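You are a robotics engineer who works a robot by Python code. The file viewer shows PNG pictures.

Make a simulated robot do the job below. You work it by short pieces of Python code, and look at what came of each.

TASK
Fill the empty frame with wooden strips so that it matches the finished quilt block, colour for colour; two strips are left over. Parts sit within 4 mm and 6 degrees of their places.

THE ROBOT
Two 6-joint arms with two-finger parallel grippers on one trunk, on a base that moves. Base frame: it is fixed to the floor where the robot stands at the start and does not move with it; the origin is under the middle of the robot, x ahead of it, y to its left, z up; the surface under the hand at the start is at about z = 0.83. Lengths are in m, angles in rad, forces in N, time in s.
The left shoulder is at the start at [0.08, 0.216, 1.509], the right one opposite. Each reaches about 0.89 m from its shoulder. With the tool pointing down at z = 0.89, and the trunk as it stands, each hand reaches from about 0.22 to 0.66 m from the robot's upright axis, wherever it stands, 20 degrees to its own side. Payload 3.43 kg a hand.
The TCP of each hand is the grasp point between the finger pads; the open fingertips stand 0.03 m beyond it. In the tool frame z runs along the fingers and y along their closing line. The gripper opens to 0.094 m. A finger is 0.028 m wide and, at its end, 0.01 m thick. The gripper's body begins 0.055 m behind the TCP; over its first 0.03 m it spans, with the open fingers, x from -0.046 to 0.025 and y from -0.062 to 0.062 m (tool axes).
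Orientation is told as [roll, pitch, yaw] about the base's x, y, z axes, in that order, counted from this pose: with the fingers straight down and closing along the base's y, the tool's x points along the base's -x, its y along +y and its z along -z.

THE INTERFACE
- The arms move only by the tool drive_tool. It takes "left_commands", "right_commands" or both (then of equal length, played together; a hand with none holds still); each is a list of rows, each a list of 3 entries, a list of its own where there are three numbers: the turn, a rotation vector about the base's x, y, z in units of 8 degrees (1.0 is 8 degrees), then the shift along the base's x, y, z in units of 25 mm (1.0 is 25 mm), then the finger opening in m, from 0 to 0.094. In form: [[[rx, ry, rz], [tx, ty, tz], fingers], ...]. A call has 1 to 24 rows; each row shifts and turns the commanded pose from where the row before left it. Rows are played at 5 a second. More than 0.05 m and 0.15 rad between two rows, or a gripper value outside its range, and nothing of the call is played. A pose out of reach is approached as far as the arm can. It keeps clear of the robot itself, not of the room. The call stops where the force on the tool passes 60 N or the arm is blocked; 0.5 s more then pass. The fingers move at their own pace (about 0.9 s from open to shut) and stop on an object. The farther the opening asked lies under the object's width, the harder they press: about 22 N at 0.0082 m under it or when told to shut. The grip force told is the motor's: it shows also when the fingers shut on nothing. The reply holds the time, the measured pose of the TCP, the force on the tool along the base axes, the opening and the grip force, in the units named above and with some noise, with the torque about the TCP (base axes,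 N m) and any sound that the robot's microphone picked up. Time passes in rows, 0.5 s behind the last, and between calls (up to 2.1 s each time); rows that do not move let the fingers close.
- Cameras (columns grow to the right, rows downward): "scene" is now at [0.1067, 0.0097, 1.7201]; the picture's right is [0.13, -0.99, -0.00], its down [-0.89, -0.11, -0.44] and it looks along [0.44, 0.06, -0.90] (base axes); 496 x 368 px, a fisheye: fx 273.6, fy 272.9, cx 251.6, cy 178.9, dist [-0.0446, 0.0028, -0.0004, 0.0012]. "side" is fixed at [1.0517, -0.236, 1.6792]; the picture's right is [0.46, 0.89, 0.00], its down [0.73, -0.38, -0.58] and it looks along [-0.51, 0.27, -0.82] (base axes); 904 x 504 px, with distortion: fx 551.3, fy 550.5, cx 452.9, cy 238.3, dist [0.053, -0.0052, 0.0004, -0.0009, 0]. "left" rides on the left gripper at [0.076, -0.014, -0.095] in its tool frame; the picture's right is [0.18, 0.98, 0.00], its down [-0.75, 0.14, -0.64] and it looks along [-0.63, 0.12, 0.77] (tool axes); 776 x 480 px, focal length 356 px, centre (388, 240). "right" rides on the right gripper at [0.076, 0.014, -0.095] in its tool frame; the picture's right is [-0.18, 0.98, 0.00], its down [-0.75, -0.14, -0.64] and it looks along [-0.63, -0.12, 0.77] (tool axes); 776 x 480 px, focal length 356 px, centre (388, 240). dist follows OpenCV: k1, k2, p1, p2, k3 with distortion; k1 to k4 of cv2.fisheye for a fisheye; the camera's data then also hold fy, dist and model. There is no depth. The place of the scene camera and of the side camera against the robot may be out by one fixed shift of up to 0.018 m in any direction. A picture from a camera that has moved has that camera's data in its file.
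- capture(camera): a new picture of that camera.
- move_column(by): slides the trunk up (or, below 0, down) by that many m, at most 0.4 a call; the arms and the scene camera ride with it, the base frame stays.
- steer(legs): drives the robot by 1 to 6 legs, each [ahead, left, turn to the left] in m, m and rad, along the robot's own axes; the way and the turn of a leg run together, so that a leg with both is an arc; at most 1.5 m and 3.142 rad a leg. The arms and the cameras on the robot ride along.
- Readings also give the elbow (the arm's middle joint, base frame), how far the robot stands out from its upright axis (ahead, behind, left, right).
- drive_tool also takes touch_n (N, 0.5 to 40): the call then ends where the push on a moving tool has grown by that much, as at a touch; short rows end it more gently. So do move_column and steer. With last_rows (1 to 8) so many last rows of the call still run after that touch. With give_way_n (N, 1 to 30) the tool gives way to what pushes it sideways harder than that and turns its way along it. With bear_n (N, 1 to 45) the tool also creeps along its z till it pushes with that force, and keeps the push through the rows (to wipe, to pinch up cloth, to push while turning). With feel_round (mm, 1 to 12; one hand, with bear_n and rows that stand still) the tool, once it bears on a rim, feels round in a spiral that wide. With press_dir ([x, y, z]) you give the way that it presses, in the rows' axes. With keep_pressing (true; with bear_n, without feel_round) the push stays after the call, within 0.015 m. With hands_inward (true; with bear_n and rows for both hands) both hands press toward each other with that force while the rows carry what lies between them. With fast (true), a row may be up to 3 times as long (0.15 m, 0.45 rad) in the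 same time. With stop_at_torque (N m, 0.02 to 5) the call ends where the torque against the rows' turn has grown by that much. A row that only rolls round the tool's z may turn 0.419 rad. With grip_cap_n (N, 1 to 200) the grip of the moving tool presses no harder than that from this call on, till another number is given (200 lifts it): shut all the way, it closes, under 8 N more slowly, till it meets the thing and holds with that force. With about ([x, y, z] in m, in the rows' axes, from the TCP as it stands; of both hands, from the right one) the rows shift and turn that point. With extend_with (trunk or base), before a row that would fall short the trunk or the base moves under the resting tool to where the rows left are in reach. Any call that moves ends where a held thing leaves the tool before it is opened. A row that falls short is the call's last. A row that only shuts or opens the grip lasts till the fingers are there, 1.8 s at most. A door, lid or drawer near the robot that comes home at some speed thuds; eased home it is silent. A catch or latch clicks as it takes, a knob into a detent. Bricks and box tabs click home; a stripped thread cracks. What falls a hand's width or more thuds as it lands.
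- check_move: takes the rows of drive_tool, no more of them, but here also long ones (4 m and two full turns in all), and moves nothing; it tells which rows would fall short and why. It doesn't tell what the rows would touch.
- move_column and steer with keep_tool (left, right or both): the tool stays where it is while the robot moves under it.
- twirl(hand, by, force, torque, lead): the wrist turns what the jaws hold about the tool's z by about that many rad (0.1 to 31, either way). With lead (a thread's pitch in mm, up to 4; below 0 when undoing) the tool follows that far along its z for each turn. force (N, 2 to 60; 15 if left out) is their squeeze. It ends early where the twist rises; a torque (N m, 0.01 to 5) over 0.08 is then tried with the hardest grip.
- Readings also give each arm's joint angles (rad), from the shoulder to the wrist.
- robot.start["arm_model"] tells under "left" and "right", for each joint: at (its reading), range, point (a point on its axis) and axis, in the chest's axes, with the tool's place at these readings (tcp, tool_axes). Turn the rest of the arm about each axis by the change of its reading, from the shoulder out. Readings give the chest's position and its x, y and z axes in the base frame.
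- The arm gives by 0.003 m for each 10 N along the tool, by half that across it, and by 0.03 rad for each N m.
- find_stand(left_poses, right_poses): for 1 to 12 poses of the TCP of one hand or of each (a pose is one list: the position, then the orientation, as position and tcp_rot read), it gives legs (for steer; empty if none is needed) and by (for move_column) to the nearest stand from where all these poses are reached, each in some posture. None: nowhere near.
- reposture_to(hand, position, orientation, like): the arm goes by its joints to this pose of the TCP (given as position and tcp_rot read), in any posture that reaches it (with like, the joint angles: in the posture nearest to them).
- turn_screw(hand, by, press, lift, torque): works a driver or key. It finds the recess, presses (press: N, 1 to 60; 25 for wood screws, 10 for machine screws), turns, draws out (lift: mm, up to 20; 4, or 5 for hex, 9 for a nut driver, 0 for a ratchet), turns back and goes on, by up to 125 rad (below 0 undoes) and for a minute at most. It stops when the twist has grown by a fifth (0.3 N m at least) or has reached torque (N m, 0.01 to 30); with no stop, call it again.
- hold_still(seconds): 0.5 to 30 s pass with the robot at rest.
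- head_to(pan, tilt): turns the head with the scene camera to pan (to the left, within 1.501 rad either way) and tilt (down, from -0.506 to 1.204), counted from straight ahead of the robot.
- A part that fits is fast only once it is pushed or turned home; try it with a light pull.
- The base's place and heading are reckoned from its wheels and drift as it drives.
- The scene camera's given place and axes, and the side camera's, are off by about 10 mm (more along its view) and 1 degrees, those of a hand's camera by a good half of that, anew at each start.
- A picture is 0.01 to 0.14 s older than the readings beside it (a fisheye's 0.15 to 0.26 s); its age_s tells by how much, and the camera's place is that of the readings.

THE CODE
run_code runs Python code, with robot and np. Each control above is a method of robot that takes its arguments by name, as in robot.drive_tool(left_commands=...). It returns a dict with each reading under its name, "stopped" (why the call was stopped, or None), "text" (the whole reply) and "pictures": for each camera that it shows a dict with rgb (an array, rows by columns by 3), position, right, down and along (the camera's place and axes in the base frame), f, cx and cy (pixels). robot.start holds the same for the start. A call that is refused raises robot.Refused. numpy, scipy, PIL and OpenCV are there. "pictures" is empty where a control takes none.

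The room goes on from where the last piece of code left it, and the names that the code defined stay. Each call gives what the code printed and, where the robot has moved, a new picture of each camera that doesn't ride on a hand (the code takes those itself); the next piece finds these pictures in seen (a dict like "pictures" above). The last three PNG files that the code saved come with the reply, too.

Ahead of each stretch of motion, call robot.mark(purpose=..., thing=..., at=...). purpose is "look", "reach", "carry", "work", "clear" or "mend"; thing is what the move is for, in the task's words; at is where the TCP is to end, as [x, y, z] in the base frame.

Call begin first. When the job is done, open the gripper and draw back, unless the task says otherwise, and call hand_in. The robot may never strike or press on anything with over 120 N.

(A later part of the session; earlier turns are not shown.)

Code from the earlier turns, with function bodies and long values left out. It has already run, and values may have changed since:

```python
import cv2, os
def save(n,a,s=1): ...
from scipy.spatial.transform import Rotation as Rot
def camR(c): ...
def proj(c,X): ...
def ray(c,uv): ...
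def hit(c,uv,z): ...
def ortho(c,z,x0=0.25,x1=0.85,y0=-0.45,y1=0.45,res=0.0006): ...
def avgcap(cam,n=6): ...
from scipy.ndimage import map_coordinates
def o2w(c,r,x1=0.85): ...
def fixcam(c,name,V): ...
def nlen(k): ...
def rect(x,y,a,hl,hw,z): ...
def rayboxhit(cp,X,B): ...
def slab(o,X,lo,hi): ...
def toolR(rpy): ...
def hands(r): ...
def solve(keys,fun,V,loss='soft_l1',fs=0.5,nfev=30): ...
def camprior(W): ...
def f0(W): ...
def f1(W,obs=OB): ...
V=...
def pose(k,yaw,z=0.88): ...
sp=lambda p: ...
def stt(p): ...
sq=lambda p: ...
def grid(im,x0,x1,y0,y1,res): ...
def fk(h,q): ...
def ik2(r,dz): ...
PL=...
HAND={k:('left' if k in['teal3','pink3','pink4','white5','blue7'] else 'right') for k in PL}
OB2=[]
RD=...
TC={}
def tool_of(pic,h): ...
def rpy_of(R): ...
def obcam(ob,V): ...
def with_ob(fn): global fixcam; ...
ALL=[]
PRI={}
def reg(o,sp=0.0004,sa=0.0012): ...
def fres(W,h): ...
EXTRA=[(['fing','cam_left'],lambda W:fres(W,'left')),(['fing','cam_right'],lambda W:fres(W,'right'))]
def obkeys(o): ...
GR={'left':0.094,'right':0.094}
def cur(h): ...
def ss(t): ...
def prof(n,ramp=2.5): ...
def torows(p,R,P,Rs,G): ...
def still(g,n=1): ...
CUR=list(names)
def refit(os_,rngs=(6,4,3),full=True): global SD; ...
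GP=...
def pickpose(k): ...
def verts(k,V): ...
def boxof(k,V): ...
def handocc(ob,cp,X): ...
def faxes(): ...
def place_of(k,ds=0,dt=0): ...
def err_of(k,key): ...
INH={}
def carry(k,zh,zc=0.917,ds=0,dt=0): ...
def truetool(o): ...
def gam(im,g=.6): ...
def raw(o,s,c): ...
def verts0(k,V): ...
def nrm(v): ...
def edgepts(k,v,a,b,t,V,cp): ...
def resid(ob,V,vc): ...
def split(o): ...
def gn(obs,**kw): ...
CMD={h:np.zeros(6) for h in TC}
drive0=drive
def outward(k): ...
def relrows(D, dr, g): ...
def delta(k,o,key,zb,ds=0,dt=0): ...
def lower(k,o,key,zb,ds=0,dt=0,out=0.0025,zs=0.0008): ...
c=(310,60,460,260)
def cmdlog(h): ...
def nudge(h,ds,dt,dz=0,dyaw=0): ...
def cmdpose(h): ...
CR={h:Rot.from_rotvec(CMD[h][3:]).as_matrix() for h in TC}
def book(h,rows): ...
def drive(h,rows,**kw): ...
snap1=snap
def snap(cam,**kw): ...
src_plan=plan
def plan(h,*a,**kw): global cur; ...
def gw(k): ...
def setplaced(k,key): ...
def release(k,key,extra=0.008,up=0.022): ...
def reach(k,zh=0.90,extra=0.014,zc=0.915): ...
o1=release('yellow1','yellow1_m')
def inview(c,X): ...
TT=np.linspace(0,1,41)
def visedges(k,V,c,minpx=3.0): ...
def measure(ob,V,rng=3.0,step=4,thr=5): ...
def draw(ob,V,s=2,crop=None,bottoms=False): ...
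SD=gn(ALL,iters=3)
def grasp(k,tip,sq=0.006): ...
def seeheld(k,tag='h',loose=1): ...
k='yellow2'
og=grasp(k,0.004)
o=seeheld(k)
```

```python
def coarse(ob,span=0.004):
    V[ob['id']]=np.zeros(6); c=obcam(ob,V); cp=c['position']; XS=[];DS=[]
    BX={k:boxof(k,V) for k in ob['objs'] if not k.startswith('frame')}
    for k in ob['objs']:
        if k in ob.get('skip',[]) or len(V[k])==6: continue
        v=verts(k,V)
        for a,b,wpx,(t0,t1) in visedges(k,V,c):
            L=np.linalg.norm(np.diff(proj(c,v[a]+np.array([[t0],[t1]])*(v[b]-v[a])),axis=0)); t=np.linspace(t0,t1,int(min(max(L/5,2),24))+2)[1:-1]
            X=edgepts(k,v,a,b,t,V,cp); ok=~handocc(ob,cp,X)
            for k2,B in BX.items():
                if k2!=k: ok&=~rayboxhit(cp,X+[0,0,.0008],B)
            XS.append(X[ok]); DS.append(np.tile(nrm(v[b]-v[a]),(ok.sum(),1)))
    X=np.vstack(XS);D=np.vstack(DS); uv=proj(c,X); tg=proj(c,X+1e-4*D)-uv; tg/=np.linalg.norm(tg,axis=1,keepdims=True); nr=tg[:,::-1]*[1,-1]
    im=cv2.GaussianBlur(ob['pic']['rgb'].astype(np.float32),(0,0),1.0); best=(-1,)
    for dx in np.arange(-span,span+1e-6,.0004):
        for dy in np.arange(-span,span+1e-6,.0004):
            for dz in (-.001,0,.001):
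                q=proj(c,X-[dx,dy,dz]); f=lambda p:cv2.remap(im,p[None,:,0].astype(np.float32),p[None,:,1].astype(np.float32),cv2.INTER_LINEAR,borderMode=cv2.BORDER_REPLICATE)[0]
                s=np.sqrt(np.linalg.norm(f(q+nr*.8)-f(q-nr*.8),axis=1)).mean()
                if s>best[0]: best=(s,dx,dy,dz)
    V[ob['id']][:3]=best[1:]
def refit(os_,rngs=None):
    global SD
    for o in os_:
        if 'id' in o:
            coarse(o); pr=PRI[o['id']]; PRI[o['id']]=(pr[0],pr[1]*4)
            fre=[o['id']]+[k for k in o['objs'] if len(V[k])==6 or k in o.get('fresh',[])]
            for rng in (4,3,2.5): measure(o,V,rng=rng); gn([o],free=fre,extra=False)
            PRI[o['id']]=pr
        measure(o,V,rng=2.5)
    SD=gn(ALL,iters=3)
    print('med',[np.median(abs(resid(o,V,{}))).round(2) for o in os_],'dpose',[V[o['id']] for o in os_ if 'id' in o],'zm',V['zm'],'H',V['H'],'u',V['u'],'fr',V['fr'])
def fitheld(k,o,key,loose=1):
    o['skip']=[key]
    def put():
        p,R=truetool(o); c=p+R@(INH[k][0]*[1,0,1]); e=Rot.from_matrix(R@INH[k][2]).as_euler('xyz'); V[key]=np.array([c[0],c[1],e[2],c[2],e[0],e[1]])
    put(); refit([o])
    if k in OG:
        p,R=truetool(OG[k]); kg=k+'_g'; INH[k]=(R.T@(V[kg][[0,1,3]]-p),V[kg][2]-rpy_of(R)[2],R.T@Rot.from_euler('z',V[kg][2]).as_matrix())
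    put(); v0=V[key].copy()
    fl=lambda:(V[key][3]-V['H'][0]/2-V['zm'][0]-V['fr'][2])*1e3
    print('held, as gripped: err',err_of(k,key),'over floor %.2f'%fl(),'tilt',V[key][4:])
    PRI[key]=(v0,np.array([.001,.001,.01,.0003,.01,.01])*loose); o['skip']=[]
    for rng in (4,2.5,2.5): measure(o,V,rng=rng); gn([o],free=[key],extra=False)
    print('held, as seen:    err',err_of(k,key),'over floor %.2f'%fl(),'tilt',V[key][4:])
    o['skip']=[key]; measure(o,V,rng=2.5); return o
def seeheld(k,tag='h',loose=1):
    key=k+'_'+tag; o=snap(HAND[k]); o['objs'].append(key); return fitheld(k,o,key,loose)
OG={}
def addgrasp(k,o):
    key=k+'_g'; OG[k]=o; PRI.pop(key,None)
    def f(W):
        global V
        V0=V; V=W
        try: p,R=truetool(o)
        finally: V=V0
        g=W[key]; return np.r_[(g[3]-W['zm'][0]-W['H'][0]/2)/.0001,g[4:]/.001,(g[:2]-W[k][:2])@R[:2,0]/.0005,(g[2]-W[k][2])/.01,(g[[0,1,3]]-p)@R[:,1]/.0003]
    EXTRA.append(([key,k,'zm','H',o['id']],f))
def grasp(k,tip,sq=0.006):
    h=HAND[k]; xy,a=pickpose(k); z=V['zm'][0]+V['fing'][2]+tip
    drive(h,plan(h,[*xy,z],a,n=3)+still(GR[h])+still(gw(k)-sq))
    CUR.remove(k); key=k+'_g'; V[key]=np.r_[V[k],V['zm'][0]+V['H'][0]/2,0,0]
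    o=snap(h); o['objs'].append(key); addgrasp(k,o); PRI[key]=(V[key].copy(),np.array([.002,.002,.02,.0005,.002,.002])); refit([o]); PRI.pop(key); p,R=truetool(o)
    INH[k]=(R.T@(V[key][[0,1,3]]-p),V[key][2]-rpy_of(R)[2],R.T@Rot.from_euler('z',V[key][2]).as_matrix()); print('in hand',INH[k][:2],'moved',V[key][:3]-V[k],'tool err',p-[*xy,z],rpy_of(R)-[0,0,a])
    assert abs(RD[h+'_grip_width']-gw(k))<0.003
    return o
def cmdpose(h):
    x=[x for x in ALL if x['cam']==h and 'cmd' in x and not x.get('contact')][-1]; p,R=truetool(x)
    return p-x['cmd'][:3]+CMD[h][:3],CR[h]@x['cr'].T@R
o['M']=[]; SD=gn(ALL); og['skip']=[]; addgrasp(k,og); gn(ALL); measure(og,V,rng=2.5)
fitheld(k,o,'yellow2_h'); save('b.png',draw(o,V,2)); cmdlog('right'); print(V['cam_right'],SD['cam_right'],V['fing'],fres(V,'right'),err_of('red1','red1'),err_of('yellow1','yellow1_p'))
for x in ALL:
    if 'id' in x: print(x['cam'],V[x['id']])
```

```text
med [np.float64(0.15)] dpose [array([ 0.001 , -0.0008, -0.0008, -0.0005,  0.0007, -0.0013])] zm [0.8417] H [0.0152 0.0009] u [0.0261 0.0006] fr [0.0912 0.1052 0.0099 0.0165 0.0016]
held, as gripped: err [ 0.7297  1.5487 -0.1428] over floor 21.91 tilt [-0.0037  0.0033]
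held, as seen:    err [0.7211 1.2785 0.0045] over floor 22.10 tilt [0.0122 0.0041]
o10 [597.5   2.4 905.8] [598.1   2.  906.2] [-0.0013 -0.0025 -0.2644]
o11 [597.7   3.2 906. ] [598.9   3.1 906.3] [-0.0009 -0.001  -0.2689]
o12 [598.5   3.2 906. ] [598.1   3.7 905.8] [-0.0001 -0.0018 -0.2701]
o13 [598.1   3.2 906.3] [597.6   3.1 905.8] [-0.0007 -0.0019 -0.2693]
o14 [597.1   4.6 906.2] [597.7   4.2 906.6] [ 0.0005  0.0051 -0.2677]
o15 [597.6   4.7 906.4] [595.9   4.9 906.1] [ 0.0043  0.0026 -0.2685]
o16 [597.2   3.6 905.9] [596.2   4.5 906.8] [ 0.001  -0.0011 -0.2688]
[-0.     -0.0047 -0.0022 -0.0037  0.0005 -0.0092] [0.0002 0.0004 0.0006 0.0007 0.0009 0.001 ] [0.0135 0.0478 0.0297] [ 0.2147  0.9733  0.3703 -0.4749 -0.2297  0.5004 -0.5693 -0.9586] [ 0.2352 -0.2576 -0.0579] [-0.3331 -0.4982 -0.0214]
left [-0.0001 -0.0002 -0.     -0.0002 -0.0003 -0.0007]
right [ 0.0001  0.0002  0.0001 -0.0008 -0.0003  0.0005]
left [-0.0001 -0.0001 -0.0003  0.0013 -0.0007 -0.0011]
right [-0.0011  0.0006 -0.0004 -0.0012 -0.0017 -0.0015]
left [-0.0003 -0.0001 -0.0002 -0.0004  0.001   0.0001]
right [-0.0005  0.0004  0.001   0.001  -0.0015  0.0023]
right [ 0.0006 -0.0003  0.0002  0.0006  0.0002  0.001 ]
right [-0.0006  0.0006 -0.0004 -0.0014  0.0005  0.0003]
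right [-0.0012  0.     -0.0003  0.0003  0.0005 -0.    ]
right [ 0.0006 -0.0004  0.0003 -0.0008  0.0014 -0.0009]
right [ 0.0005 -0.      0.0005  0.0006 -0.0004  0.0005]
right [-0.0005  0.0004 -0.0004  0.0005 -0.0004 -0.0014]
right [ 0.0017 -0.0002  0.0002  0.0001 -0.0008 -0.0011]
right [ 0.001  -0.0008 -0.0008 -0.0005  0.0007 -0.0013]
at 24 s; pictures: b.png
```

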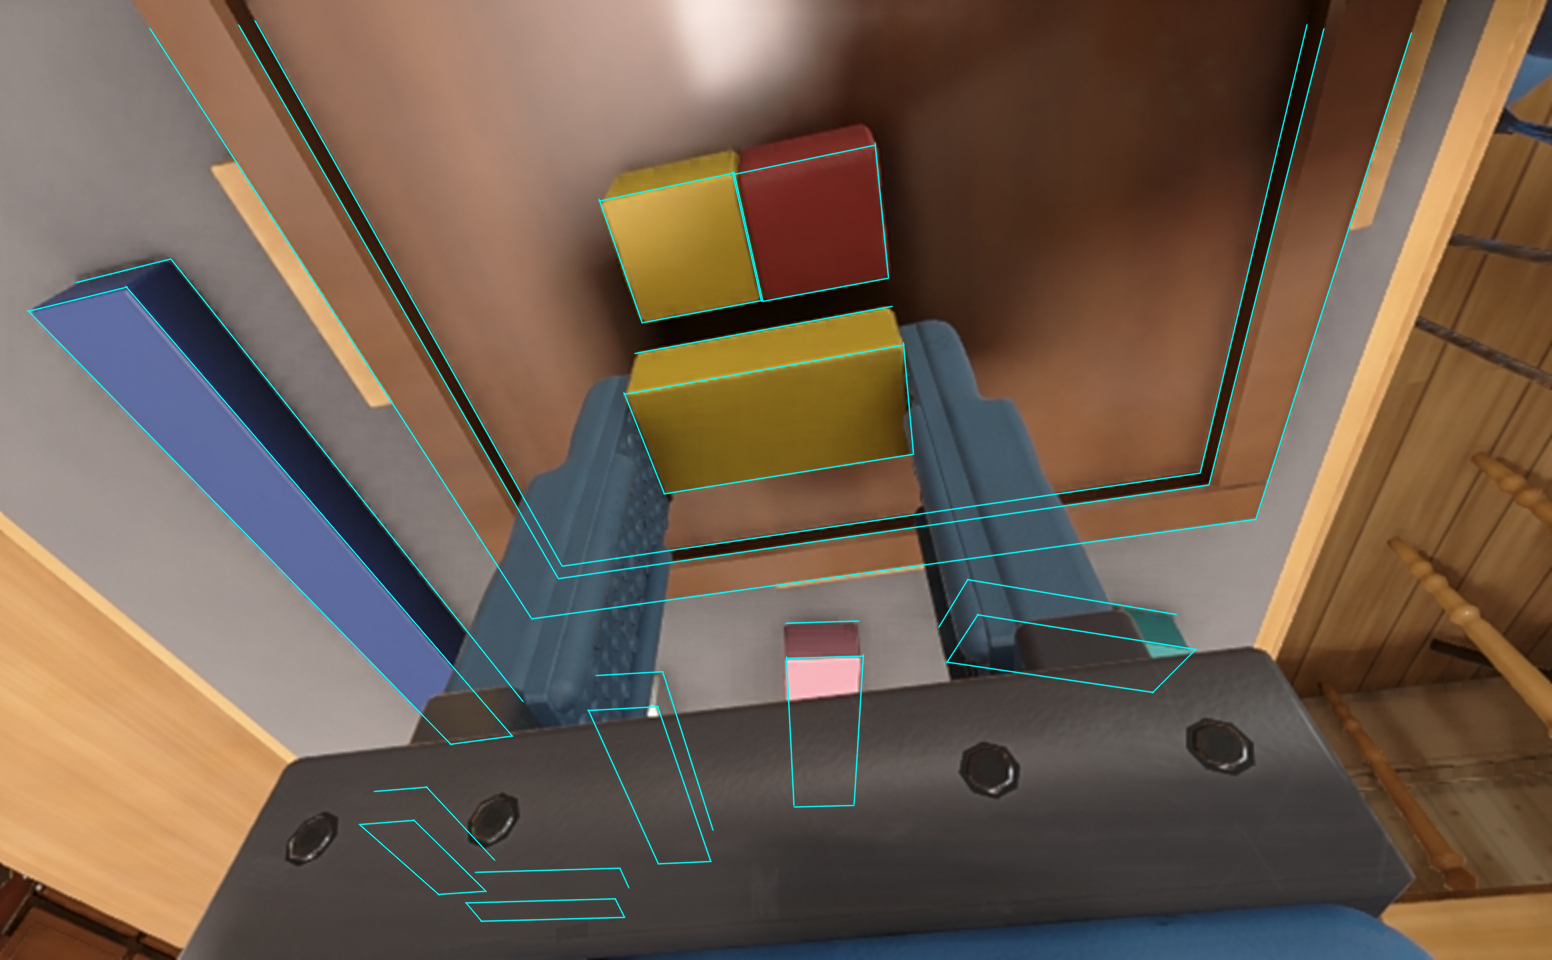

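```python
lower(k,o,'yellow2_h',0.0001,ds=0.0002,dt=-0.0012)
o=seeheld(k,'l'); o['contact']=True; c=(270,60,490,270); save('a.png',gam(np.hstack([draw(o,V,3.5,c)[:735],raw(o,3.5,c)[:735]]))); cmdlog('right')
```

```text
right 7 stop: None | p [0.587  0.0373 0.8858] rpy [-0.0003 -0.0019  1.2981] | read [0.5872, 0.0359, 0.8851] F [0.1, -1.3, 0.3] w 0.0508 gf 13.1 chest z 1.3932 t 25.6
med [np.float64(0.14)] dpose [array([ 0.0006, -0.0008, -0.0008, -0.0001,  0.0014, -0.0001])] zm [0.8419] H [0.0154 0.0012] u [0.0261 0.0004] fr [0.0912 0.1052 0.0099 0.0165 0.0015]
held, as gripped: err [ 0.3951 -0.0927 -0.2767] over floor -0.09 tilt [-0.0043  0.0032]
held, as seen:    err [ 0.3937 -0.0084 -0.2292] over floor -0.05 tilt [-0.0078  0.0034]
o10 [597.4   2.5 905.9] [598.1   2.  906.2] [-0.0016 -0.0027 -0.2644]
o11 [597.7   3.2 906. ] [598.9   3.1 906.3] [-0.0013 -0.0011 -0.2689]
o12 [598.5   3.2 906.1] [598.1   3.7 905.8] [-0.0004 -0.0018 -0.27  ]
o13 [598.2   3.2 906.4] [597.6   3.1 905.8] [-0.001  -0.0018 -0.2693]
o14 [597.    4.6 906.3] [597.7   4.2 906.6] [ 0.0004  0.0053 -0.2678]
o15 [597.6   4.7 906.5] [595.9   4.9 906.1] [ 0.0042  0.0028 -0.2684]
o16 [597.    4.1 906. ] [596.2   4.5 906.8] [ 0.0011 -0.0012 -0.2689]
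o17 [597.3   4.8 906.1] [596.8   5.6 906.9] [ 0.001  -0.0015 -0.2706]
at 26 s; pictures: scene, side, a.png
```

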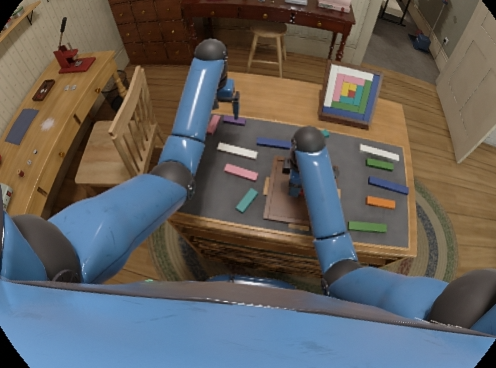

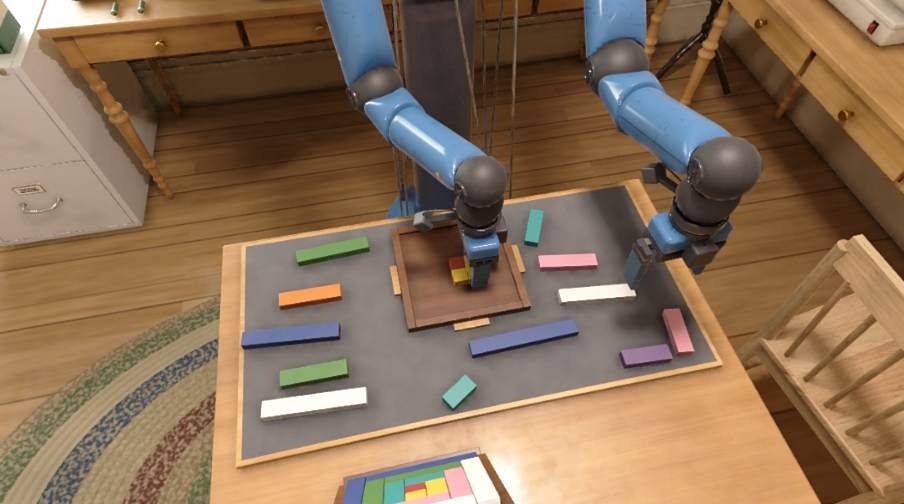

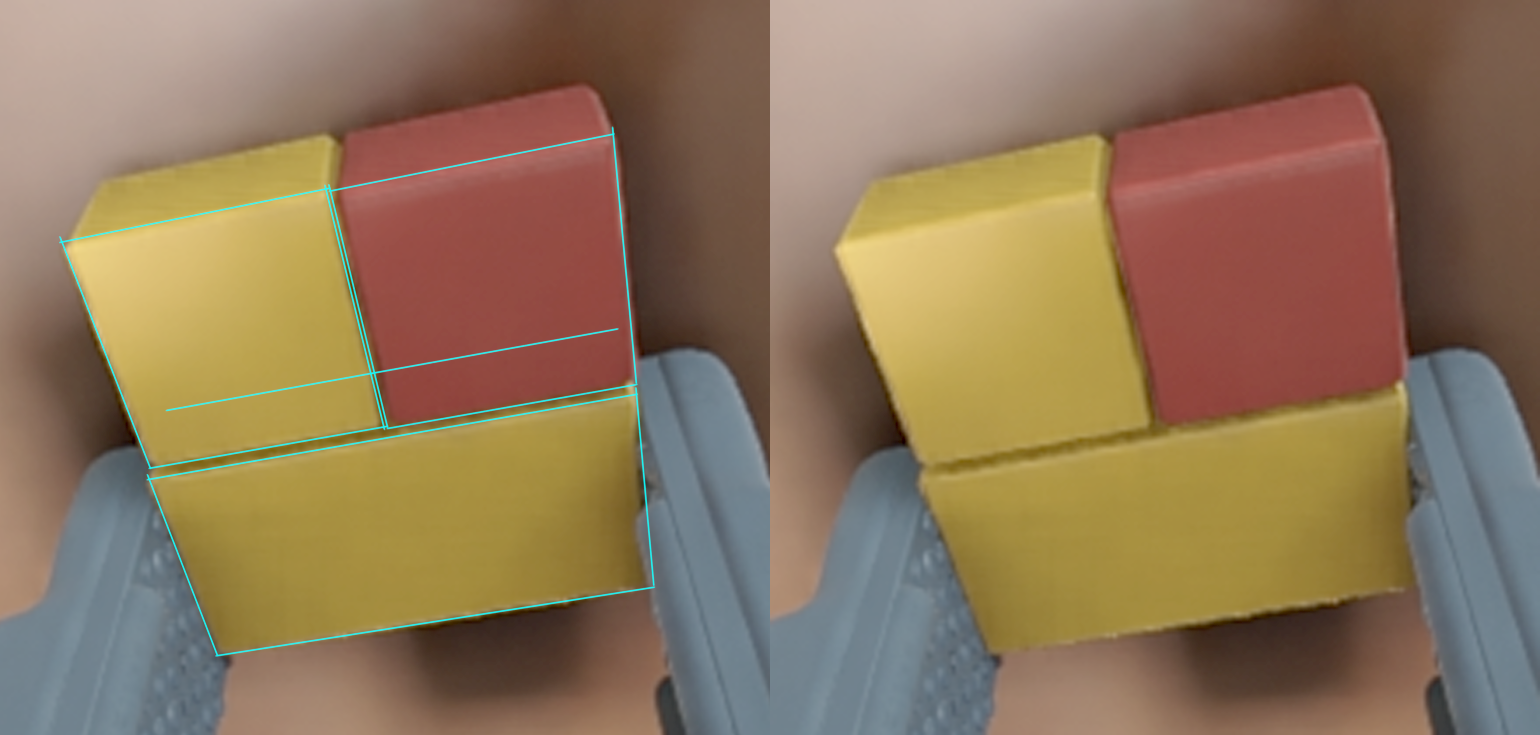

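```python
def release(k,key,extra=0.008,up=0.022):
    h=HAND[k]; p,R=cmdpose(h); g=gw(k)+extra
    robot.mark(purpose='clear',thing=k[:-1]+' strip',at=[float(p[0]),float(p[1]),float(p[2]+up)])
    drive(h,still(g)+relrows([[0,0,up*.2],[0,0,up*.65],[0,0,up]],[0,0,0],g)); setplaced(k,key)
    o=snap(h); o['fresh']=[k+'_p']; refit([o]); print('placed',k,err_of(k,k+'_p')); return o
nudge('right',0,-0.001,-0.0001)
o1=release(k,'yellow2_l'); save('a.png',np.hstack([draw(o1,V,3,(260,30,520,270)),raw(o1,3,(260,30,520,270))]))
o=reach('teal2'); save('b.png',draw(o,V,2))
```

```text
right 3 stop: None | p [0.5857 0.0363 0.8856] rpy [-0.001  -0.0038  1.2988] | read [0.5869, 0.0354, 0.8849] F [0.8, 1.8, -0.7] w 0.0508 gf 13.3 chest z 1.3932 t 26.3
right 4 stop: None | p [0.5853 0.0353 0.908 ] rpy [-0.0018 -0.0038  1.2966] | read [0.5871, 0.0355, 0.9064] F [-0.5, -0.1, 0.5] w 0.0587 gf 0.1 chest z 1.3931 t 27.9
med [np.float64(0.13)] dpose [array([ 0.0019,  0.0003, -0.0016, -0.0003,  0.0009,  0.0027])] zm [0.8419] H [0.0154 0.0013] u [0.0261 0.0004] fr [0.0912 0.1052 0.0101 0.0166 0.0014]
placed yellow2 [ 0.2694 -0.5464 -0.3797]
right 10 stop: None | p [ 0.7673 -0.0927  0.9028] rpy [0.0019 0.0034 0.2949] | read [0.7671, -0.0925, 0.901] F [0.2, 1.7, 0.4] w 0.0649 gf 0.1 chest z 1.3932 t 30.4
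med [np.float64(0.29)] dpose [array([-0.0001, -0.0005, -0.0009, -0.0006,  0.0007, -0.0014])] zm [0.842] H [0.0154 0.0013] u [0.0261 0.0004] fr [0.0911 0.1052 0.0101 0.0165 0.0014]
pick shift [0.0001 0.0001] 0.0012630982481776076 tool err [-0.     -0.      0.0019] [0.0015 0.0042 0.0022]
at 30 s; pictures: scene, side, a.png, b.png
```

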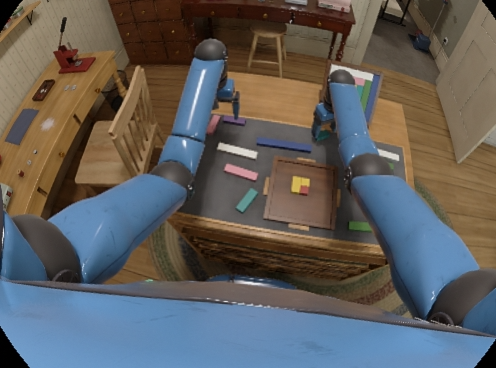

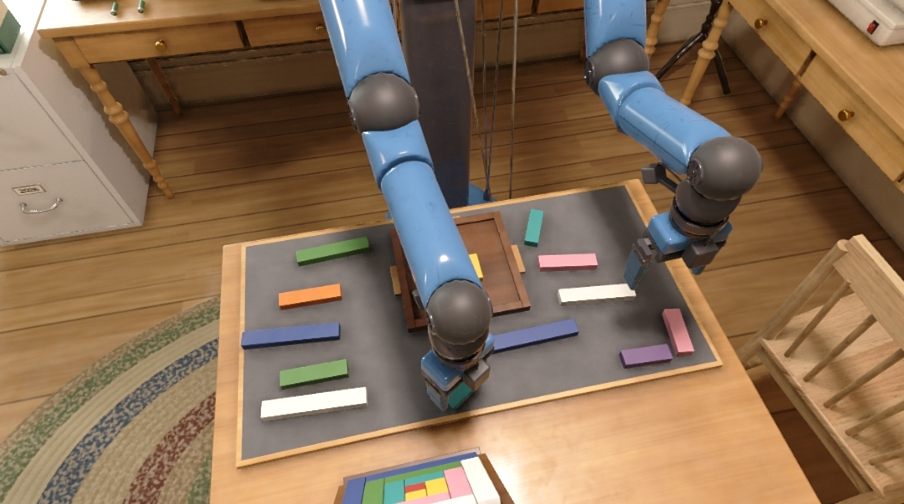

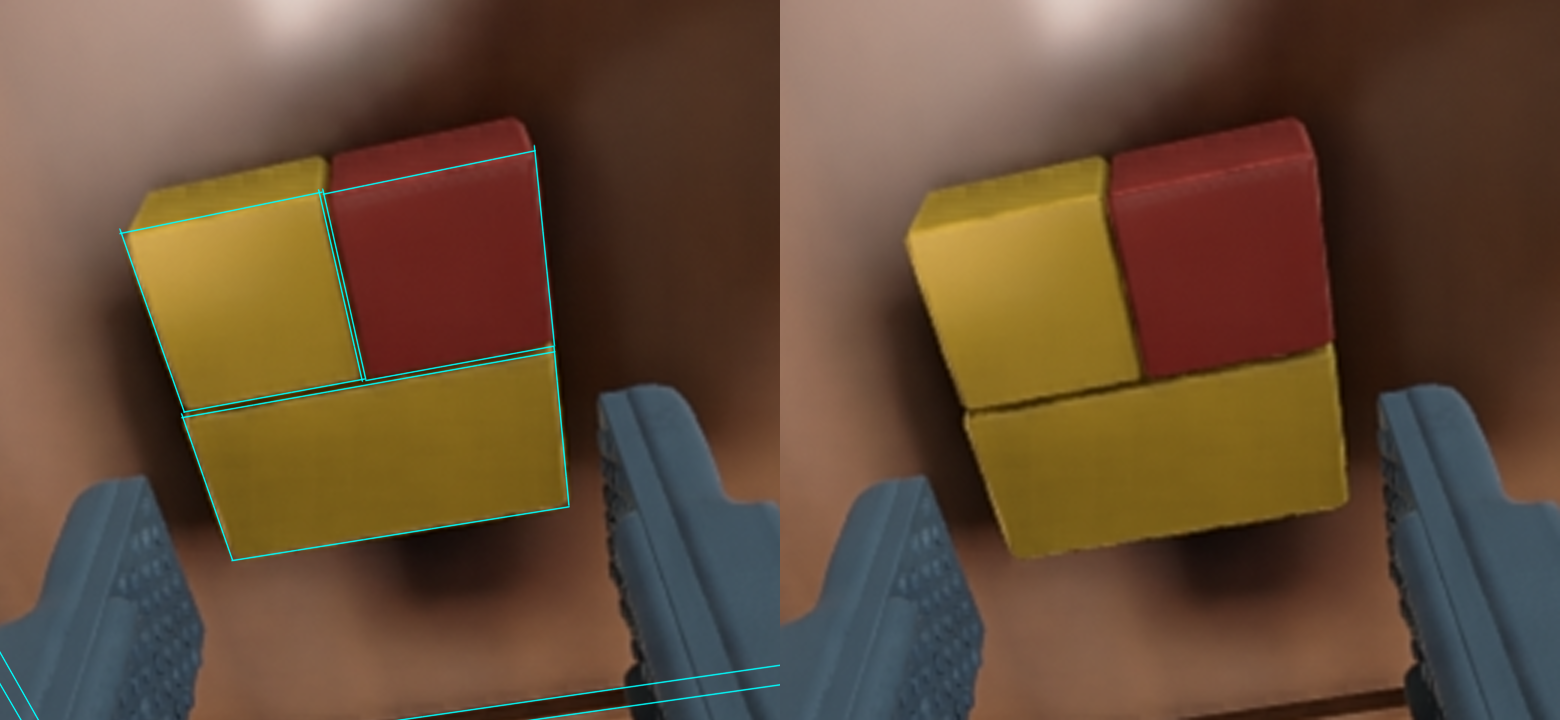

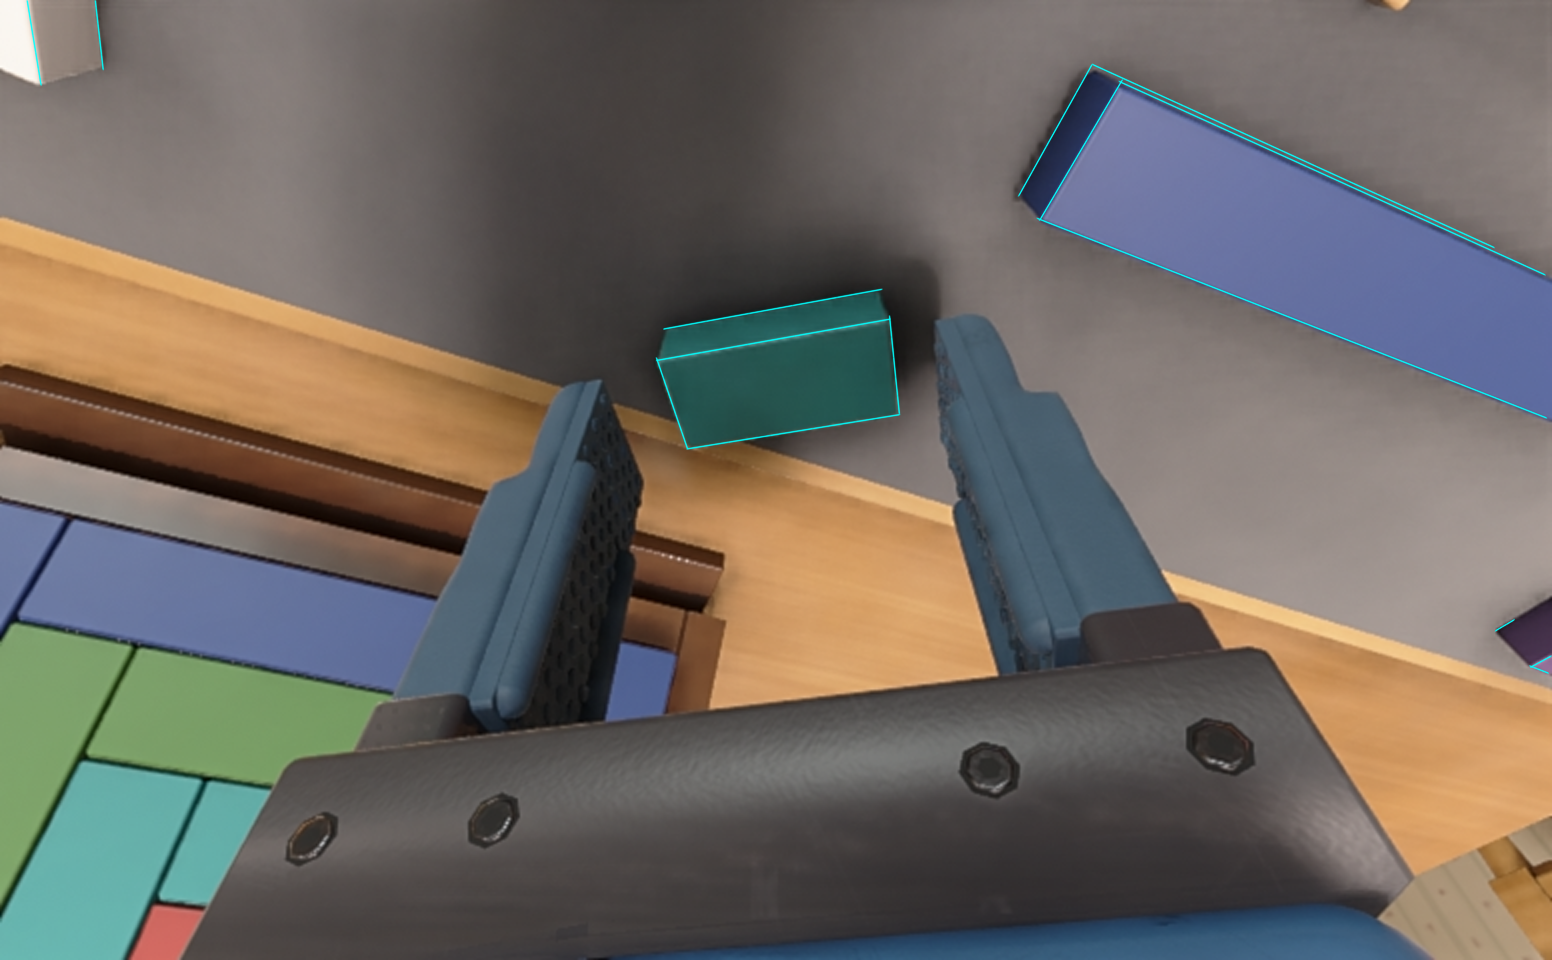

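```python
k='teal2'; og=grasp(k,0.0045)
carry(k,0.908,zc=0.919,ds=-0.002); o=seeheld(k); save('b.png',draw(o,V,2)); cmdlog('right')
```

```text
right 5 stop: None | p [ 0.7663 -0.0933  0.8761] rpy [-0.0005  0.004   0.2966] | read [0.7663, -0.093, 0.8765] F [-1.0, -0.5, 1.1] w 0.051 gf 13.3 chest z 1.3932 t 32.7
med [np.float64(0.27)] dpose [array([ 0.0009, -0.0003,  0.0002,  0.0001, -0.0011,  0.0005])] zm [0.842] H [0.0155 0.0013] u [0.0261 0.0004] fr [0.0911 0.1052 0.0101 0.0165 0.0014]
in hand (array([-0.0044,  0.    ,  0.0267]), np.float64(1.570269976782916)) moved [ 0.0005 -0.0003  0.0036] tool err [ 0.0001 -0.0003 -0.0002] [-0.0007  0.0029  0.0045]
right 11 stop: None | p [0.5394 0.0317 0.9068] rpy [ 0.0012 -0.0014 -0.2777] | read [0.5391, 0.0329, 0.9069] F [0.3, 0.5, -0.4] w 0.051 gf 13.5 chest z 1.3932 t 35.3
med [np.float64(0.26)] dpose [array([ 0.0003,  0.0006,  0.0001, -0.0014, -0.0007, -0.0001])] zm [0.8421] H [0.0155 0.0013] u [0.026  0.0004] fr [0.0912 0.1052 0.0099 0.0165 0.0015]
held, as gripped: err [-0.6903  0.482  -0.5066] over floor 20.59 tilt [-0.0053 -0.0007]
held, as seen:    err [-0.6208  0.4823 -0.4852] over floor 20.51 tilt [ 0.0132 -0.0008]
o10 [597.1   2.4 906.1] [598.1   2.  906.2] [-0.0015 -0.0027 -0.2645]
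o11 [597.3   3.1 906.3] [598.9   3.1 906.3] [-0.0013 -0.0011 -0.269 ]
o12 [598.1   3.1 906.4] [598.1   3.7 905.8] [-0.0005 -0.0016 -0.27  ]
o13 [598.1   3.1 906.6] [597.6   3.1 905.8] [-0.0009 -0.0012 -0.2695]
o14 [597.    4.6 906.4] [597.7   4.2 906.6] [ 0.0006  0.0049 -0.2676]
o15 [597.5   4.6 906.7] [595.9   4.9 906.1] [ 0.0044  0.0025 -0.2686]
o16 [596.5   3.9 906.2] [596.2   4.5 906.8] [ 0.0011 -0.001  -0.2693]
o17 [596.9   4.7 906.3] [596.8   5.6 906.9] [ 0.0013 -0.0012 -0.2708]
o18 [596.8   5.  905.7] [595.4   4.6 907.3] [-0.001  -0.0031 -0.2691]
o19 [596.8   5.  907.5] [597.1   5.6 908.5] [ 0.0016  0.0043 -0.267 ]
o20 [597.    4.6 907.4] [596.    4.9 907.1] [-0.0007  0.0028 -0.2627]
o21 [598.    4.8 906.3] [597.6   4.4 906.1] [ 0.     -0.0024 -0.2711]
at 35 s; pictures: scene, side, b.png
```

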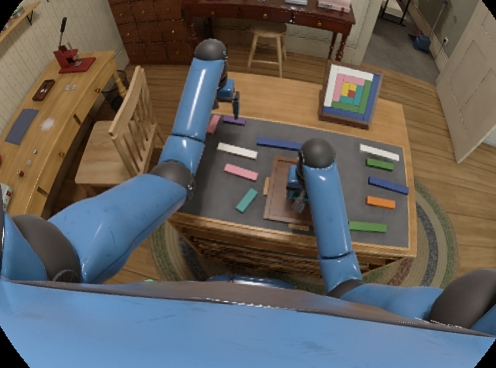

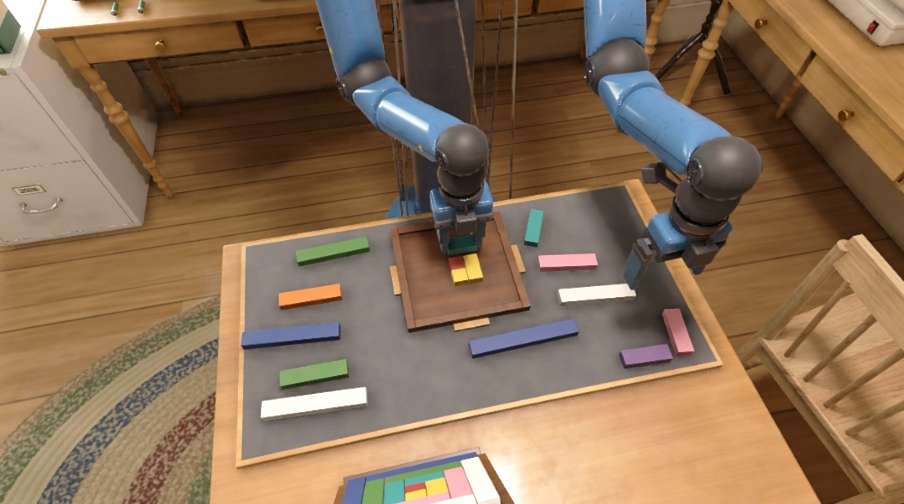

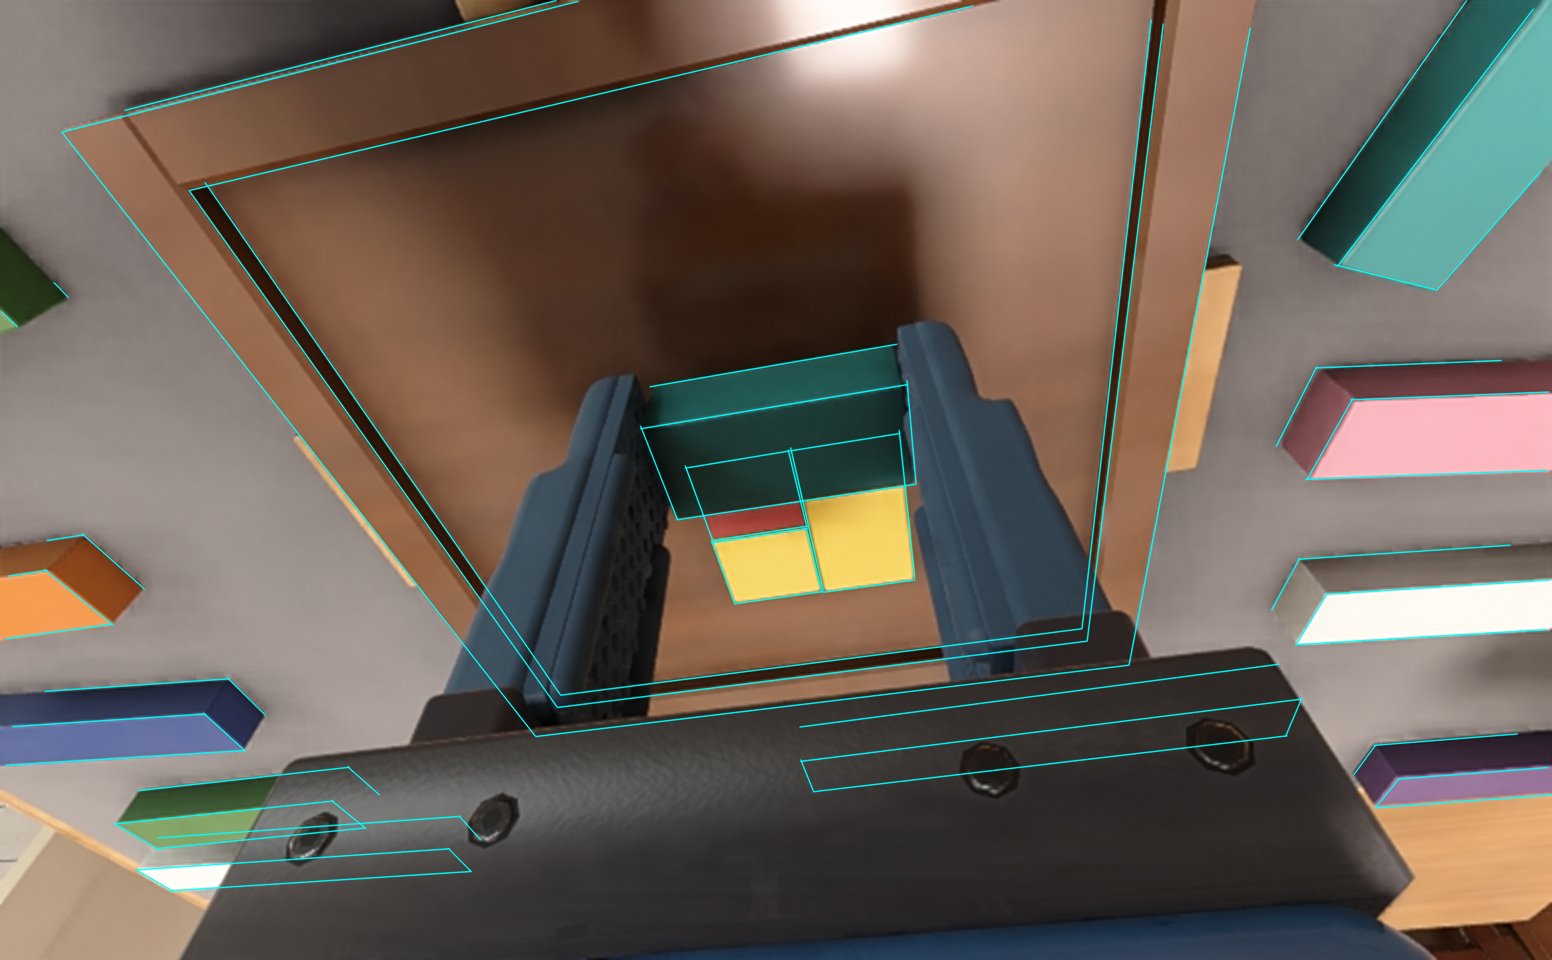

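```python
lower(k,o,k+'_h',0.0001,ds=0.0016,dt=-0.0001,out=0.0038)
o=seeheld(k,'l'); o['contact']=True; c=(280,130,500,330); save('a.png',gam(np.hstack([draw(o,V,3.5,c),raw(o,3.5,c)]))); print(err_of('red1','red1'))
```

```text
right 7 stop: None | p [0.5413 0.0309 0.8869] rpy [ 0.0037 -0.0016 -0.2707] | read [0.5406, 0.0308, 0.8877] F [0.0, -0.2, -0.6] w 0.051 gf 13.5 chest z 1.3932 t 36.8
med [np.float64(0.19)] dpose [array([-0.0004,  0.0003,  0.0001, -0.0011,  0.0009, -0.0002])] zm [0.8421] H [0.0155 0.0013] u [0.026  0.0005] fr [0.0911 0.1052 0.01   0.0165 0.0015]
held, as gripped: err [ 0.5319 -0.2058 -0.1111] over floor 0.56 tilt [-0.0039 -0.003 ]
held, as seen:    err [ 0.4998 -0.2166 -0.1008] over floor 0.87 tilt [ 0.0075 -0.0032]
[ 0.085  -0.1835 -0.0044]
at 37 s; pictures: scene, side, a.png
```

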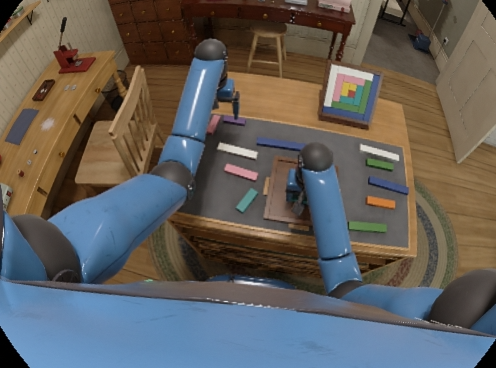

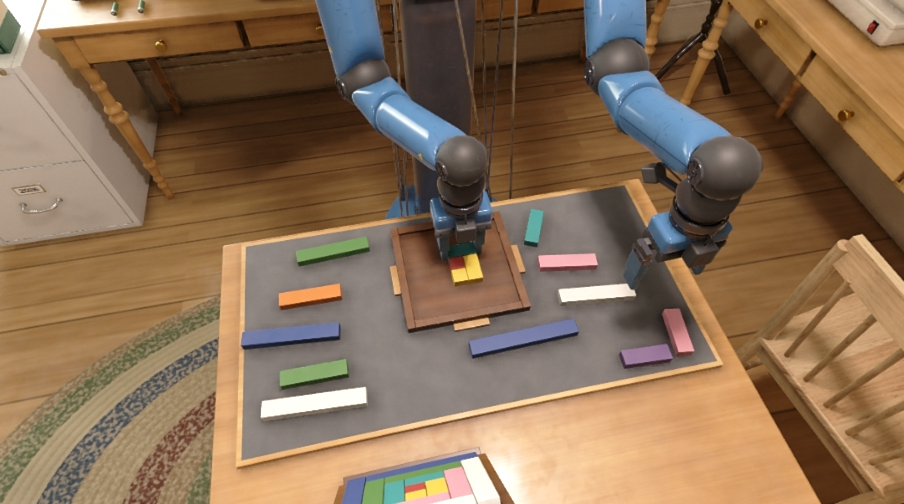

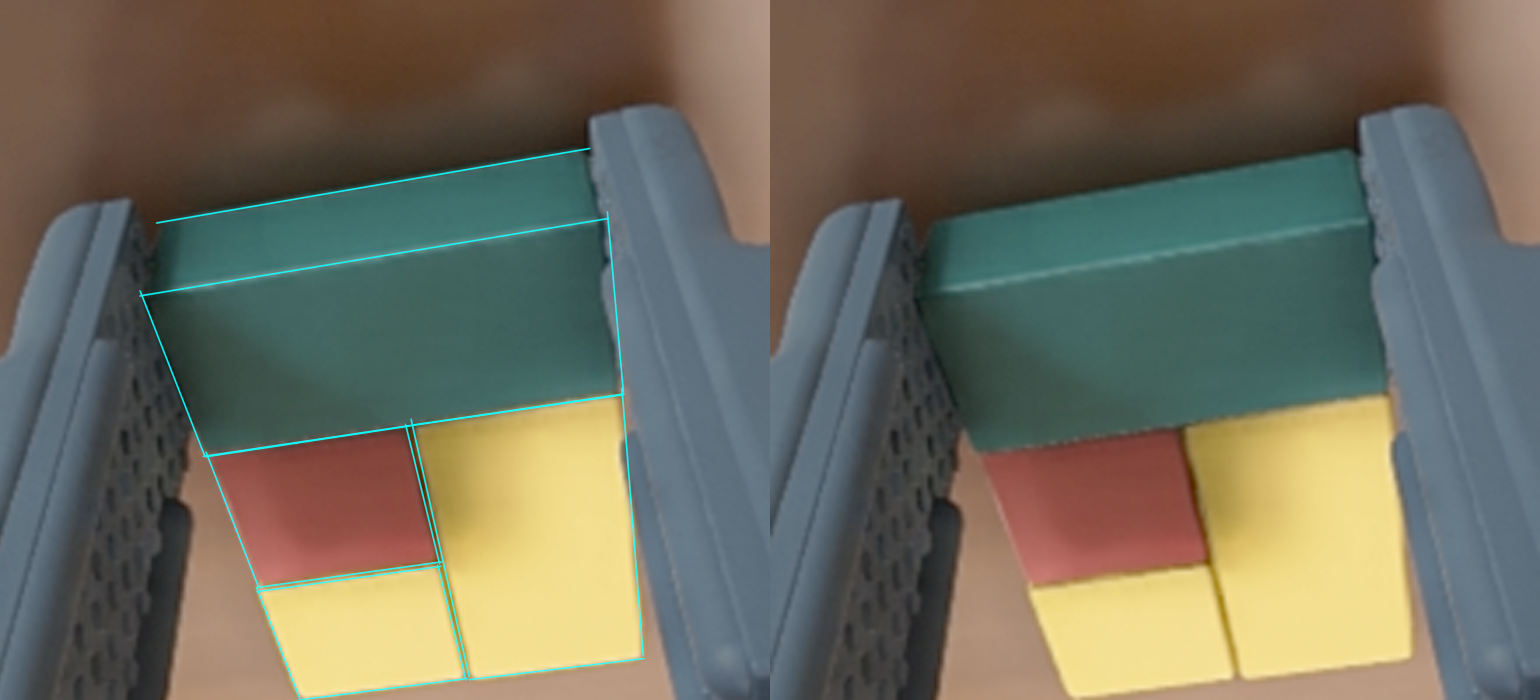

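```python
o1=release(k,k+'_l')
def drive2(rl,rr):
    global RD
    n=max(len(rl),len(rr)); rl=rl+still(rl[-1][2],n-len(rl)); rr=rr+still(rr[-1][2],n-len(rr))
    ck=robot.check_move(left_commands=rl,right_commands=rr)['text']; assert 'every row' in ck, ck
    RD=robot.drive_tool(left_commands=rl,right_commands=rr); book('left',rl); book('right',rr)
    print('both',n,'stop',RD['stopped'],[(RD[h+'_position'],RD[h+'_contact_force'],RD[h+'_grip_width']) for h in TC],RD['chest position'],RD['clock'])
    if RD['stopped']: raise RuntimeError(RD['text'])
def hover(k,zh=0.902,extra=0.014,zc=0.916,**kw):
    xy,a=pickpose(k); return plan(HAND[k],[*xy,zh],a,g=min(0.094,gw(k)+extra),zc=zc,**kw)
def markreach(k): robot.mark(purpose='reach',thing=k[:-1]+' strip',at=[*map(float,pickpose(k)[0]),0.876 if GP[k][0] else 0.882])
def look(k):
    xy,a=pickpose(k); o=snap(HAND[k]); refit([o]); print('pick shift',pickpose(k)[0]-xy,pickpose(k)[1]-a,'tool',truetool(o)[0]-[*pickpose(k)[0],0],rpy_of(truetool(o)[1])-[0,0,a]); return o
k='teal3'; markreach(k); drive2(hover('teal3',zc=None,n=14),hover('green4'))
o=look(k); o2=look('green4'); save('a.png',draw(o,V,2)); save('b.png',draw(o2,V,2))
```

```text
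right 4 stop: None | p [0.5407 0.031  0.9081] rpy [ 0.0044 -0.0031 -0.2687] | read [0.5397, 0.032, 0.9092] F [-0.3, 0.0, -0.6] w 0.0588 gf 0.1 chest z 1.3932 t 38.6
med [np.float64(0.18)] dpose [array([ 0.    ,  0.0004,  0.0005, -0.0018,  0.0008, -0.0017])] zm [0.8421] H [0.0154 0.0012] u [0.026  0.0005] fr [0.0911 0.1051 0.01   0.0165 0.0015]
placed teal2 [ 0.3635 -0.3094 -0.4131]
both 14 stop None [([0.5498, 0.1782, 0.8999], [0.4, 0.2, 1.0], 0.0909), ([0.6393, -0.2799, 0.9033], [-0.3, 0.6, -0.7], 0.0387)] [0.1489, 0.2151, 1.3932] 41.8
med [np.float64(0.17)] dpose [array([-0.0003,  0.0001, -0.0006, -0.    ,  0.001 , -0.0005])] zm [0.8421] H [0.0154 0.0012] u [0.026  0.0005] fr [0.0911 0.1051 0.01   0.0165 0.0014]
pick shift [0.0001 0.0001] -0.007512412742143759 tool [ 0.0003 -0.0012  0.9007] [ 0.0027 -0.0001  0.0016]
med [np.float64(0.16)] dpose [array([-0.0002,  0.0001,  0.0001,  0.0005,  0.0002, -0.0002])] zm [0.8421] H [0.0155 0.0012] u [0.026  0.0005] fr [0.0911 0.1051 0.01   0.0165 0.0015]
pick shift [0.0001 0.    ] 0.0014751614350057007 tool [-0.0007  0.0005  0.9029] [ 0.0001 -0.001   0.0032]
at 42 s; pictures: scene, side, a.png, b.png
```

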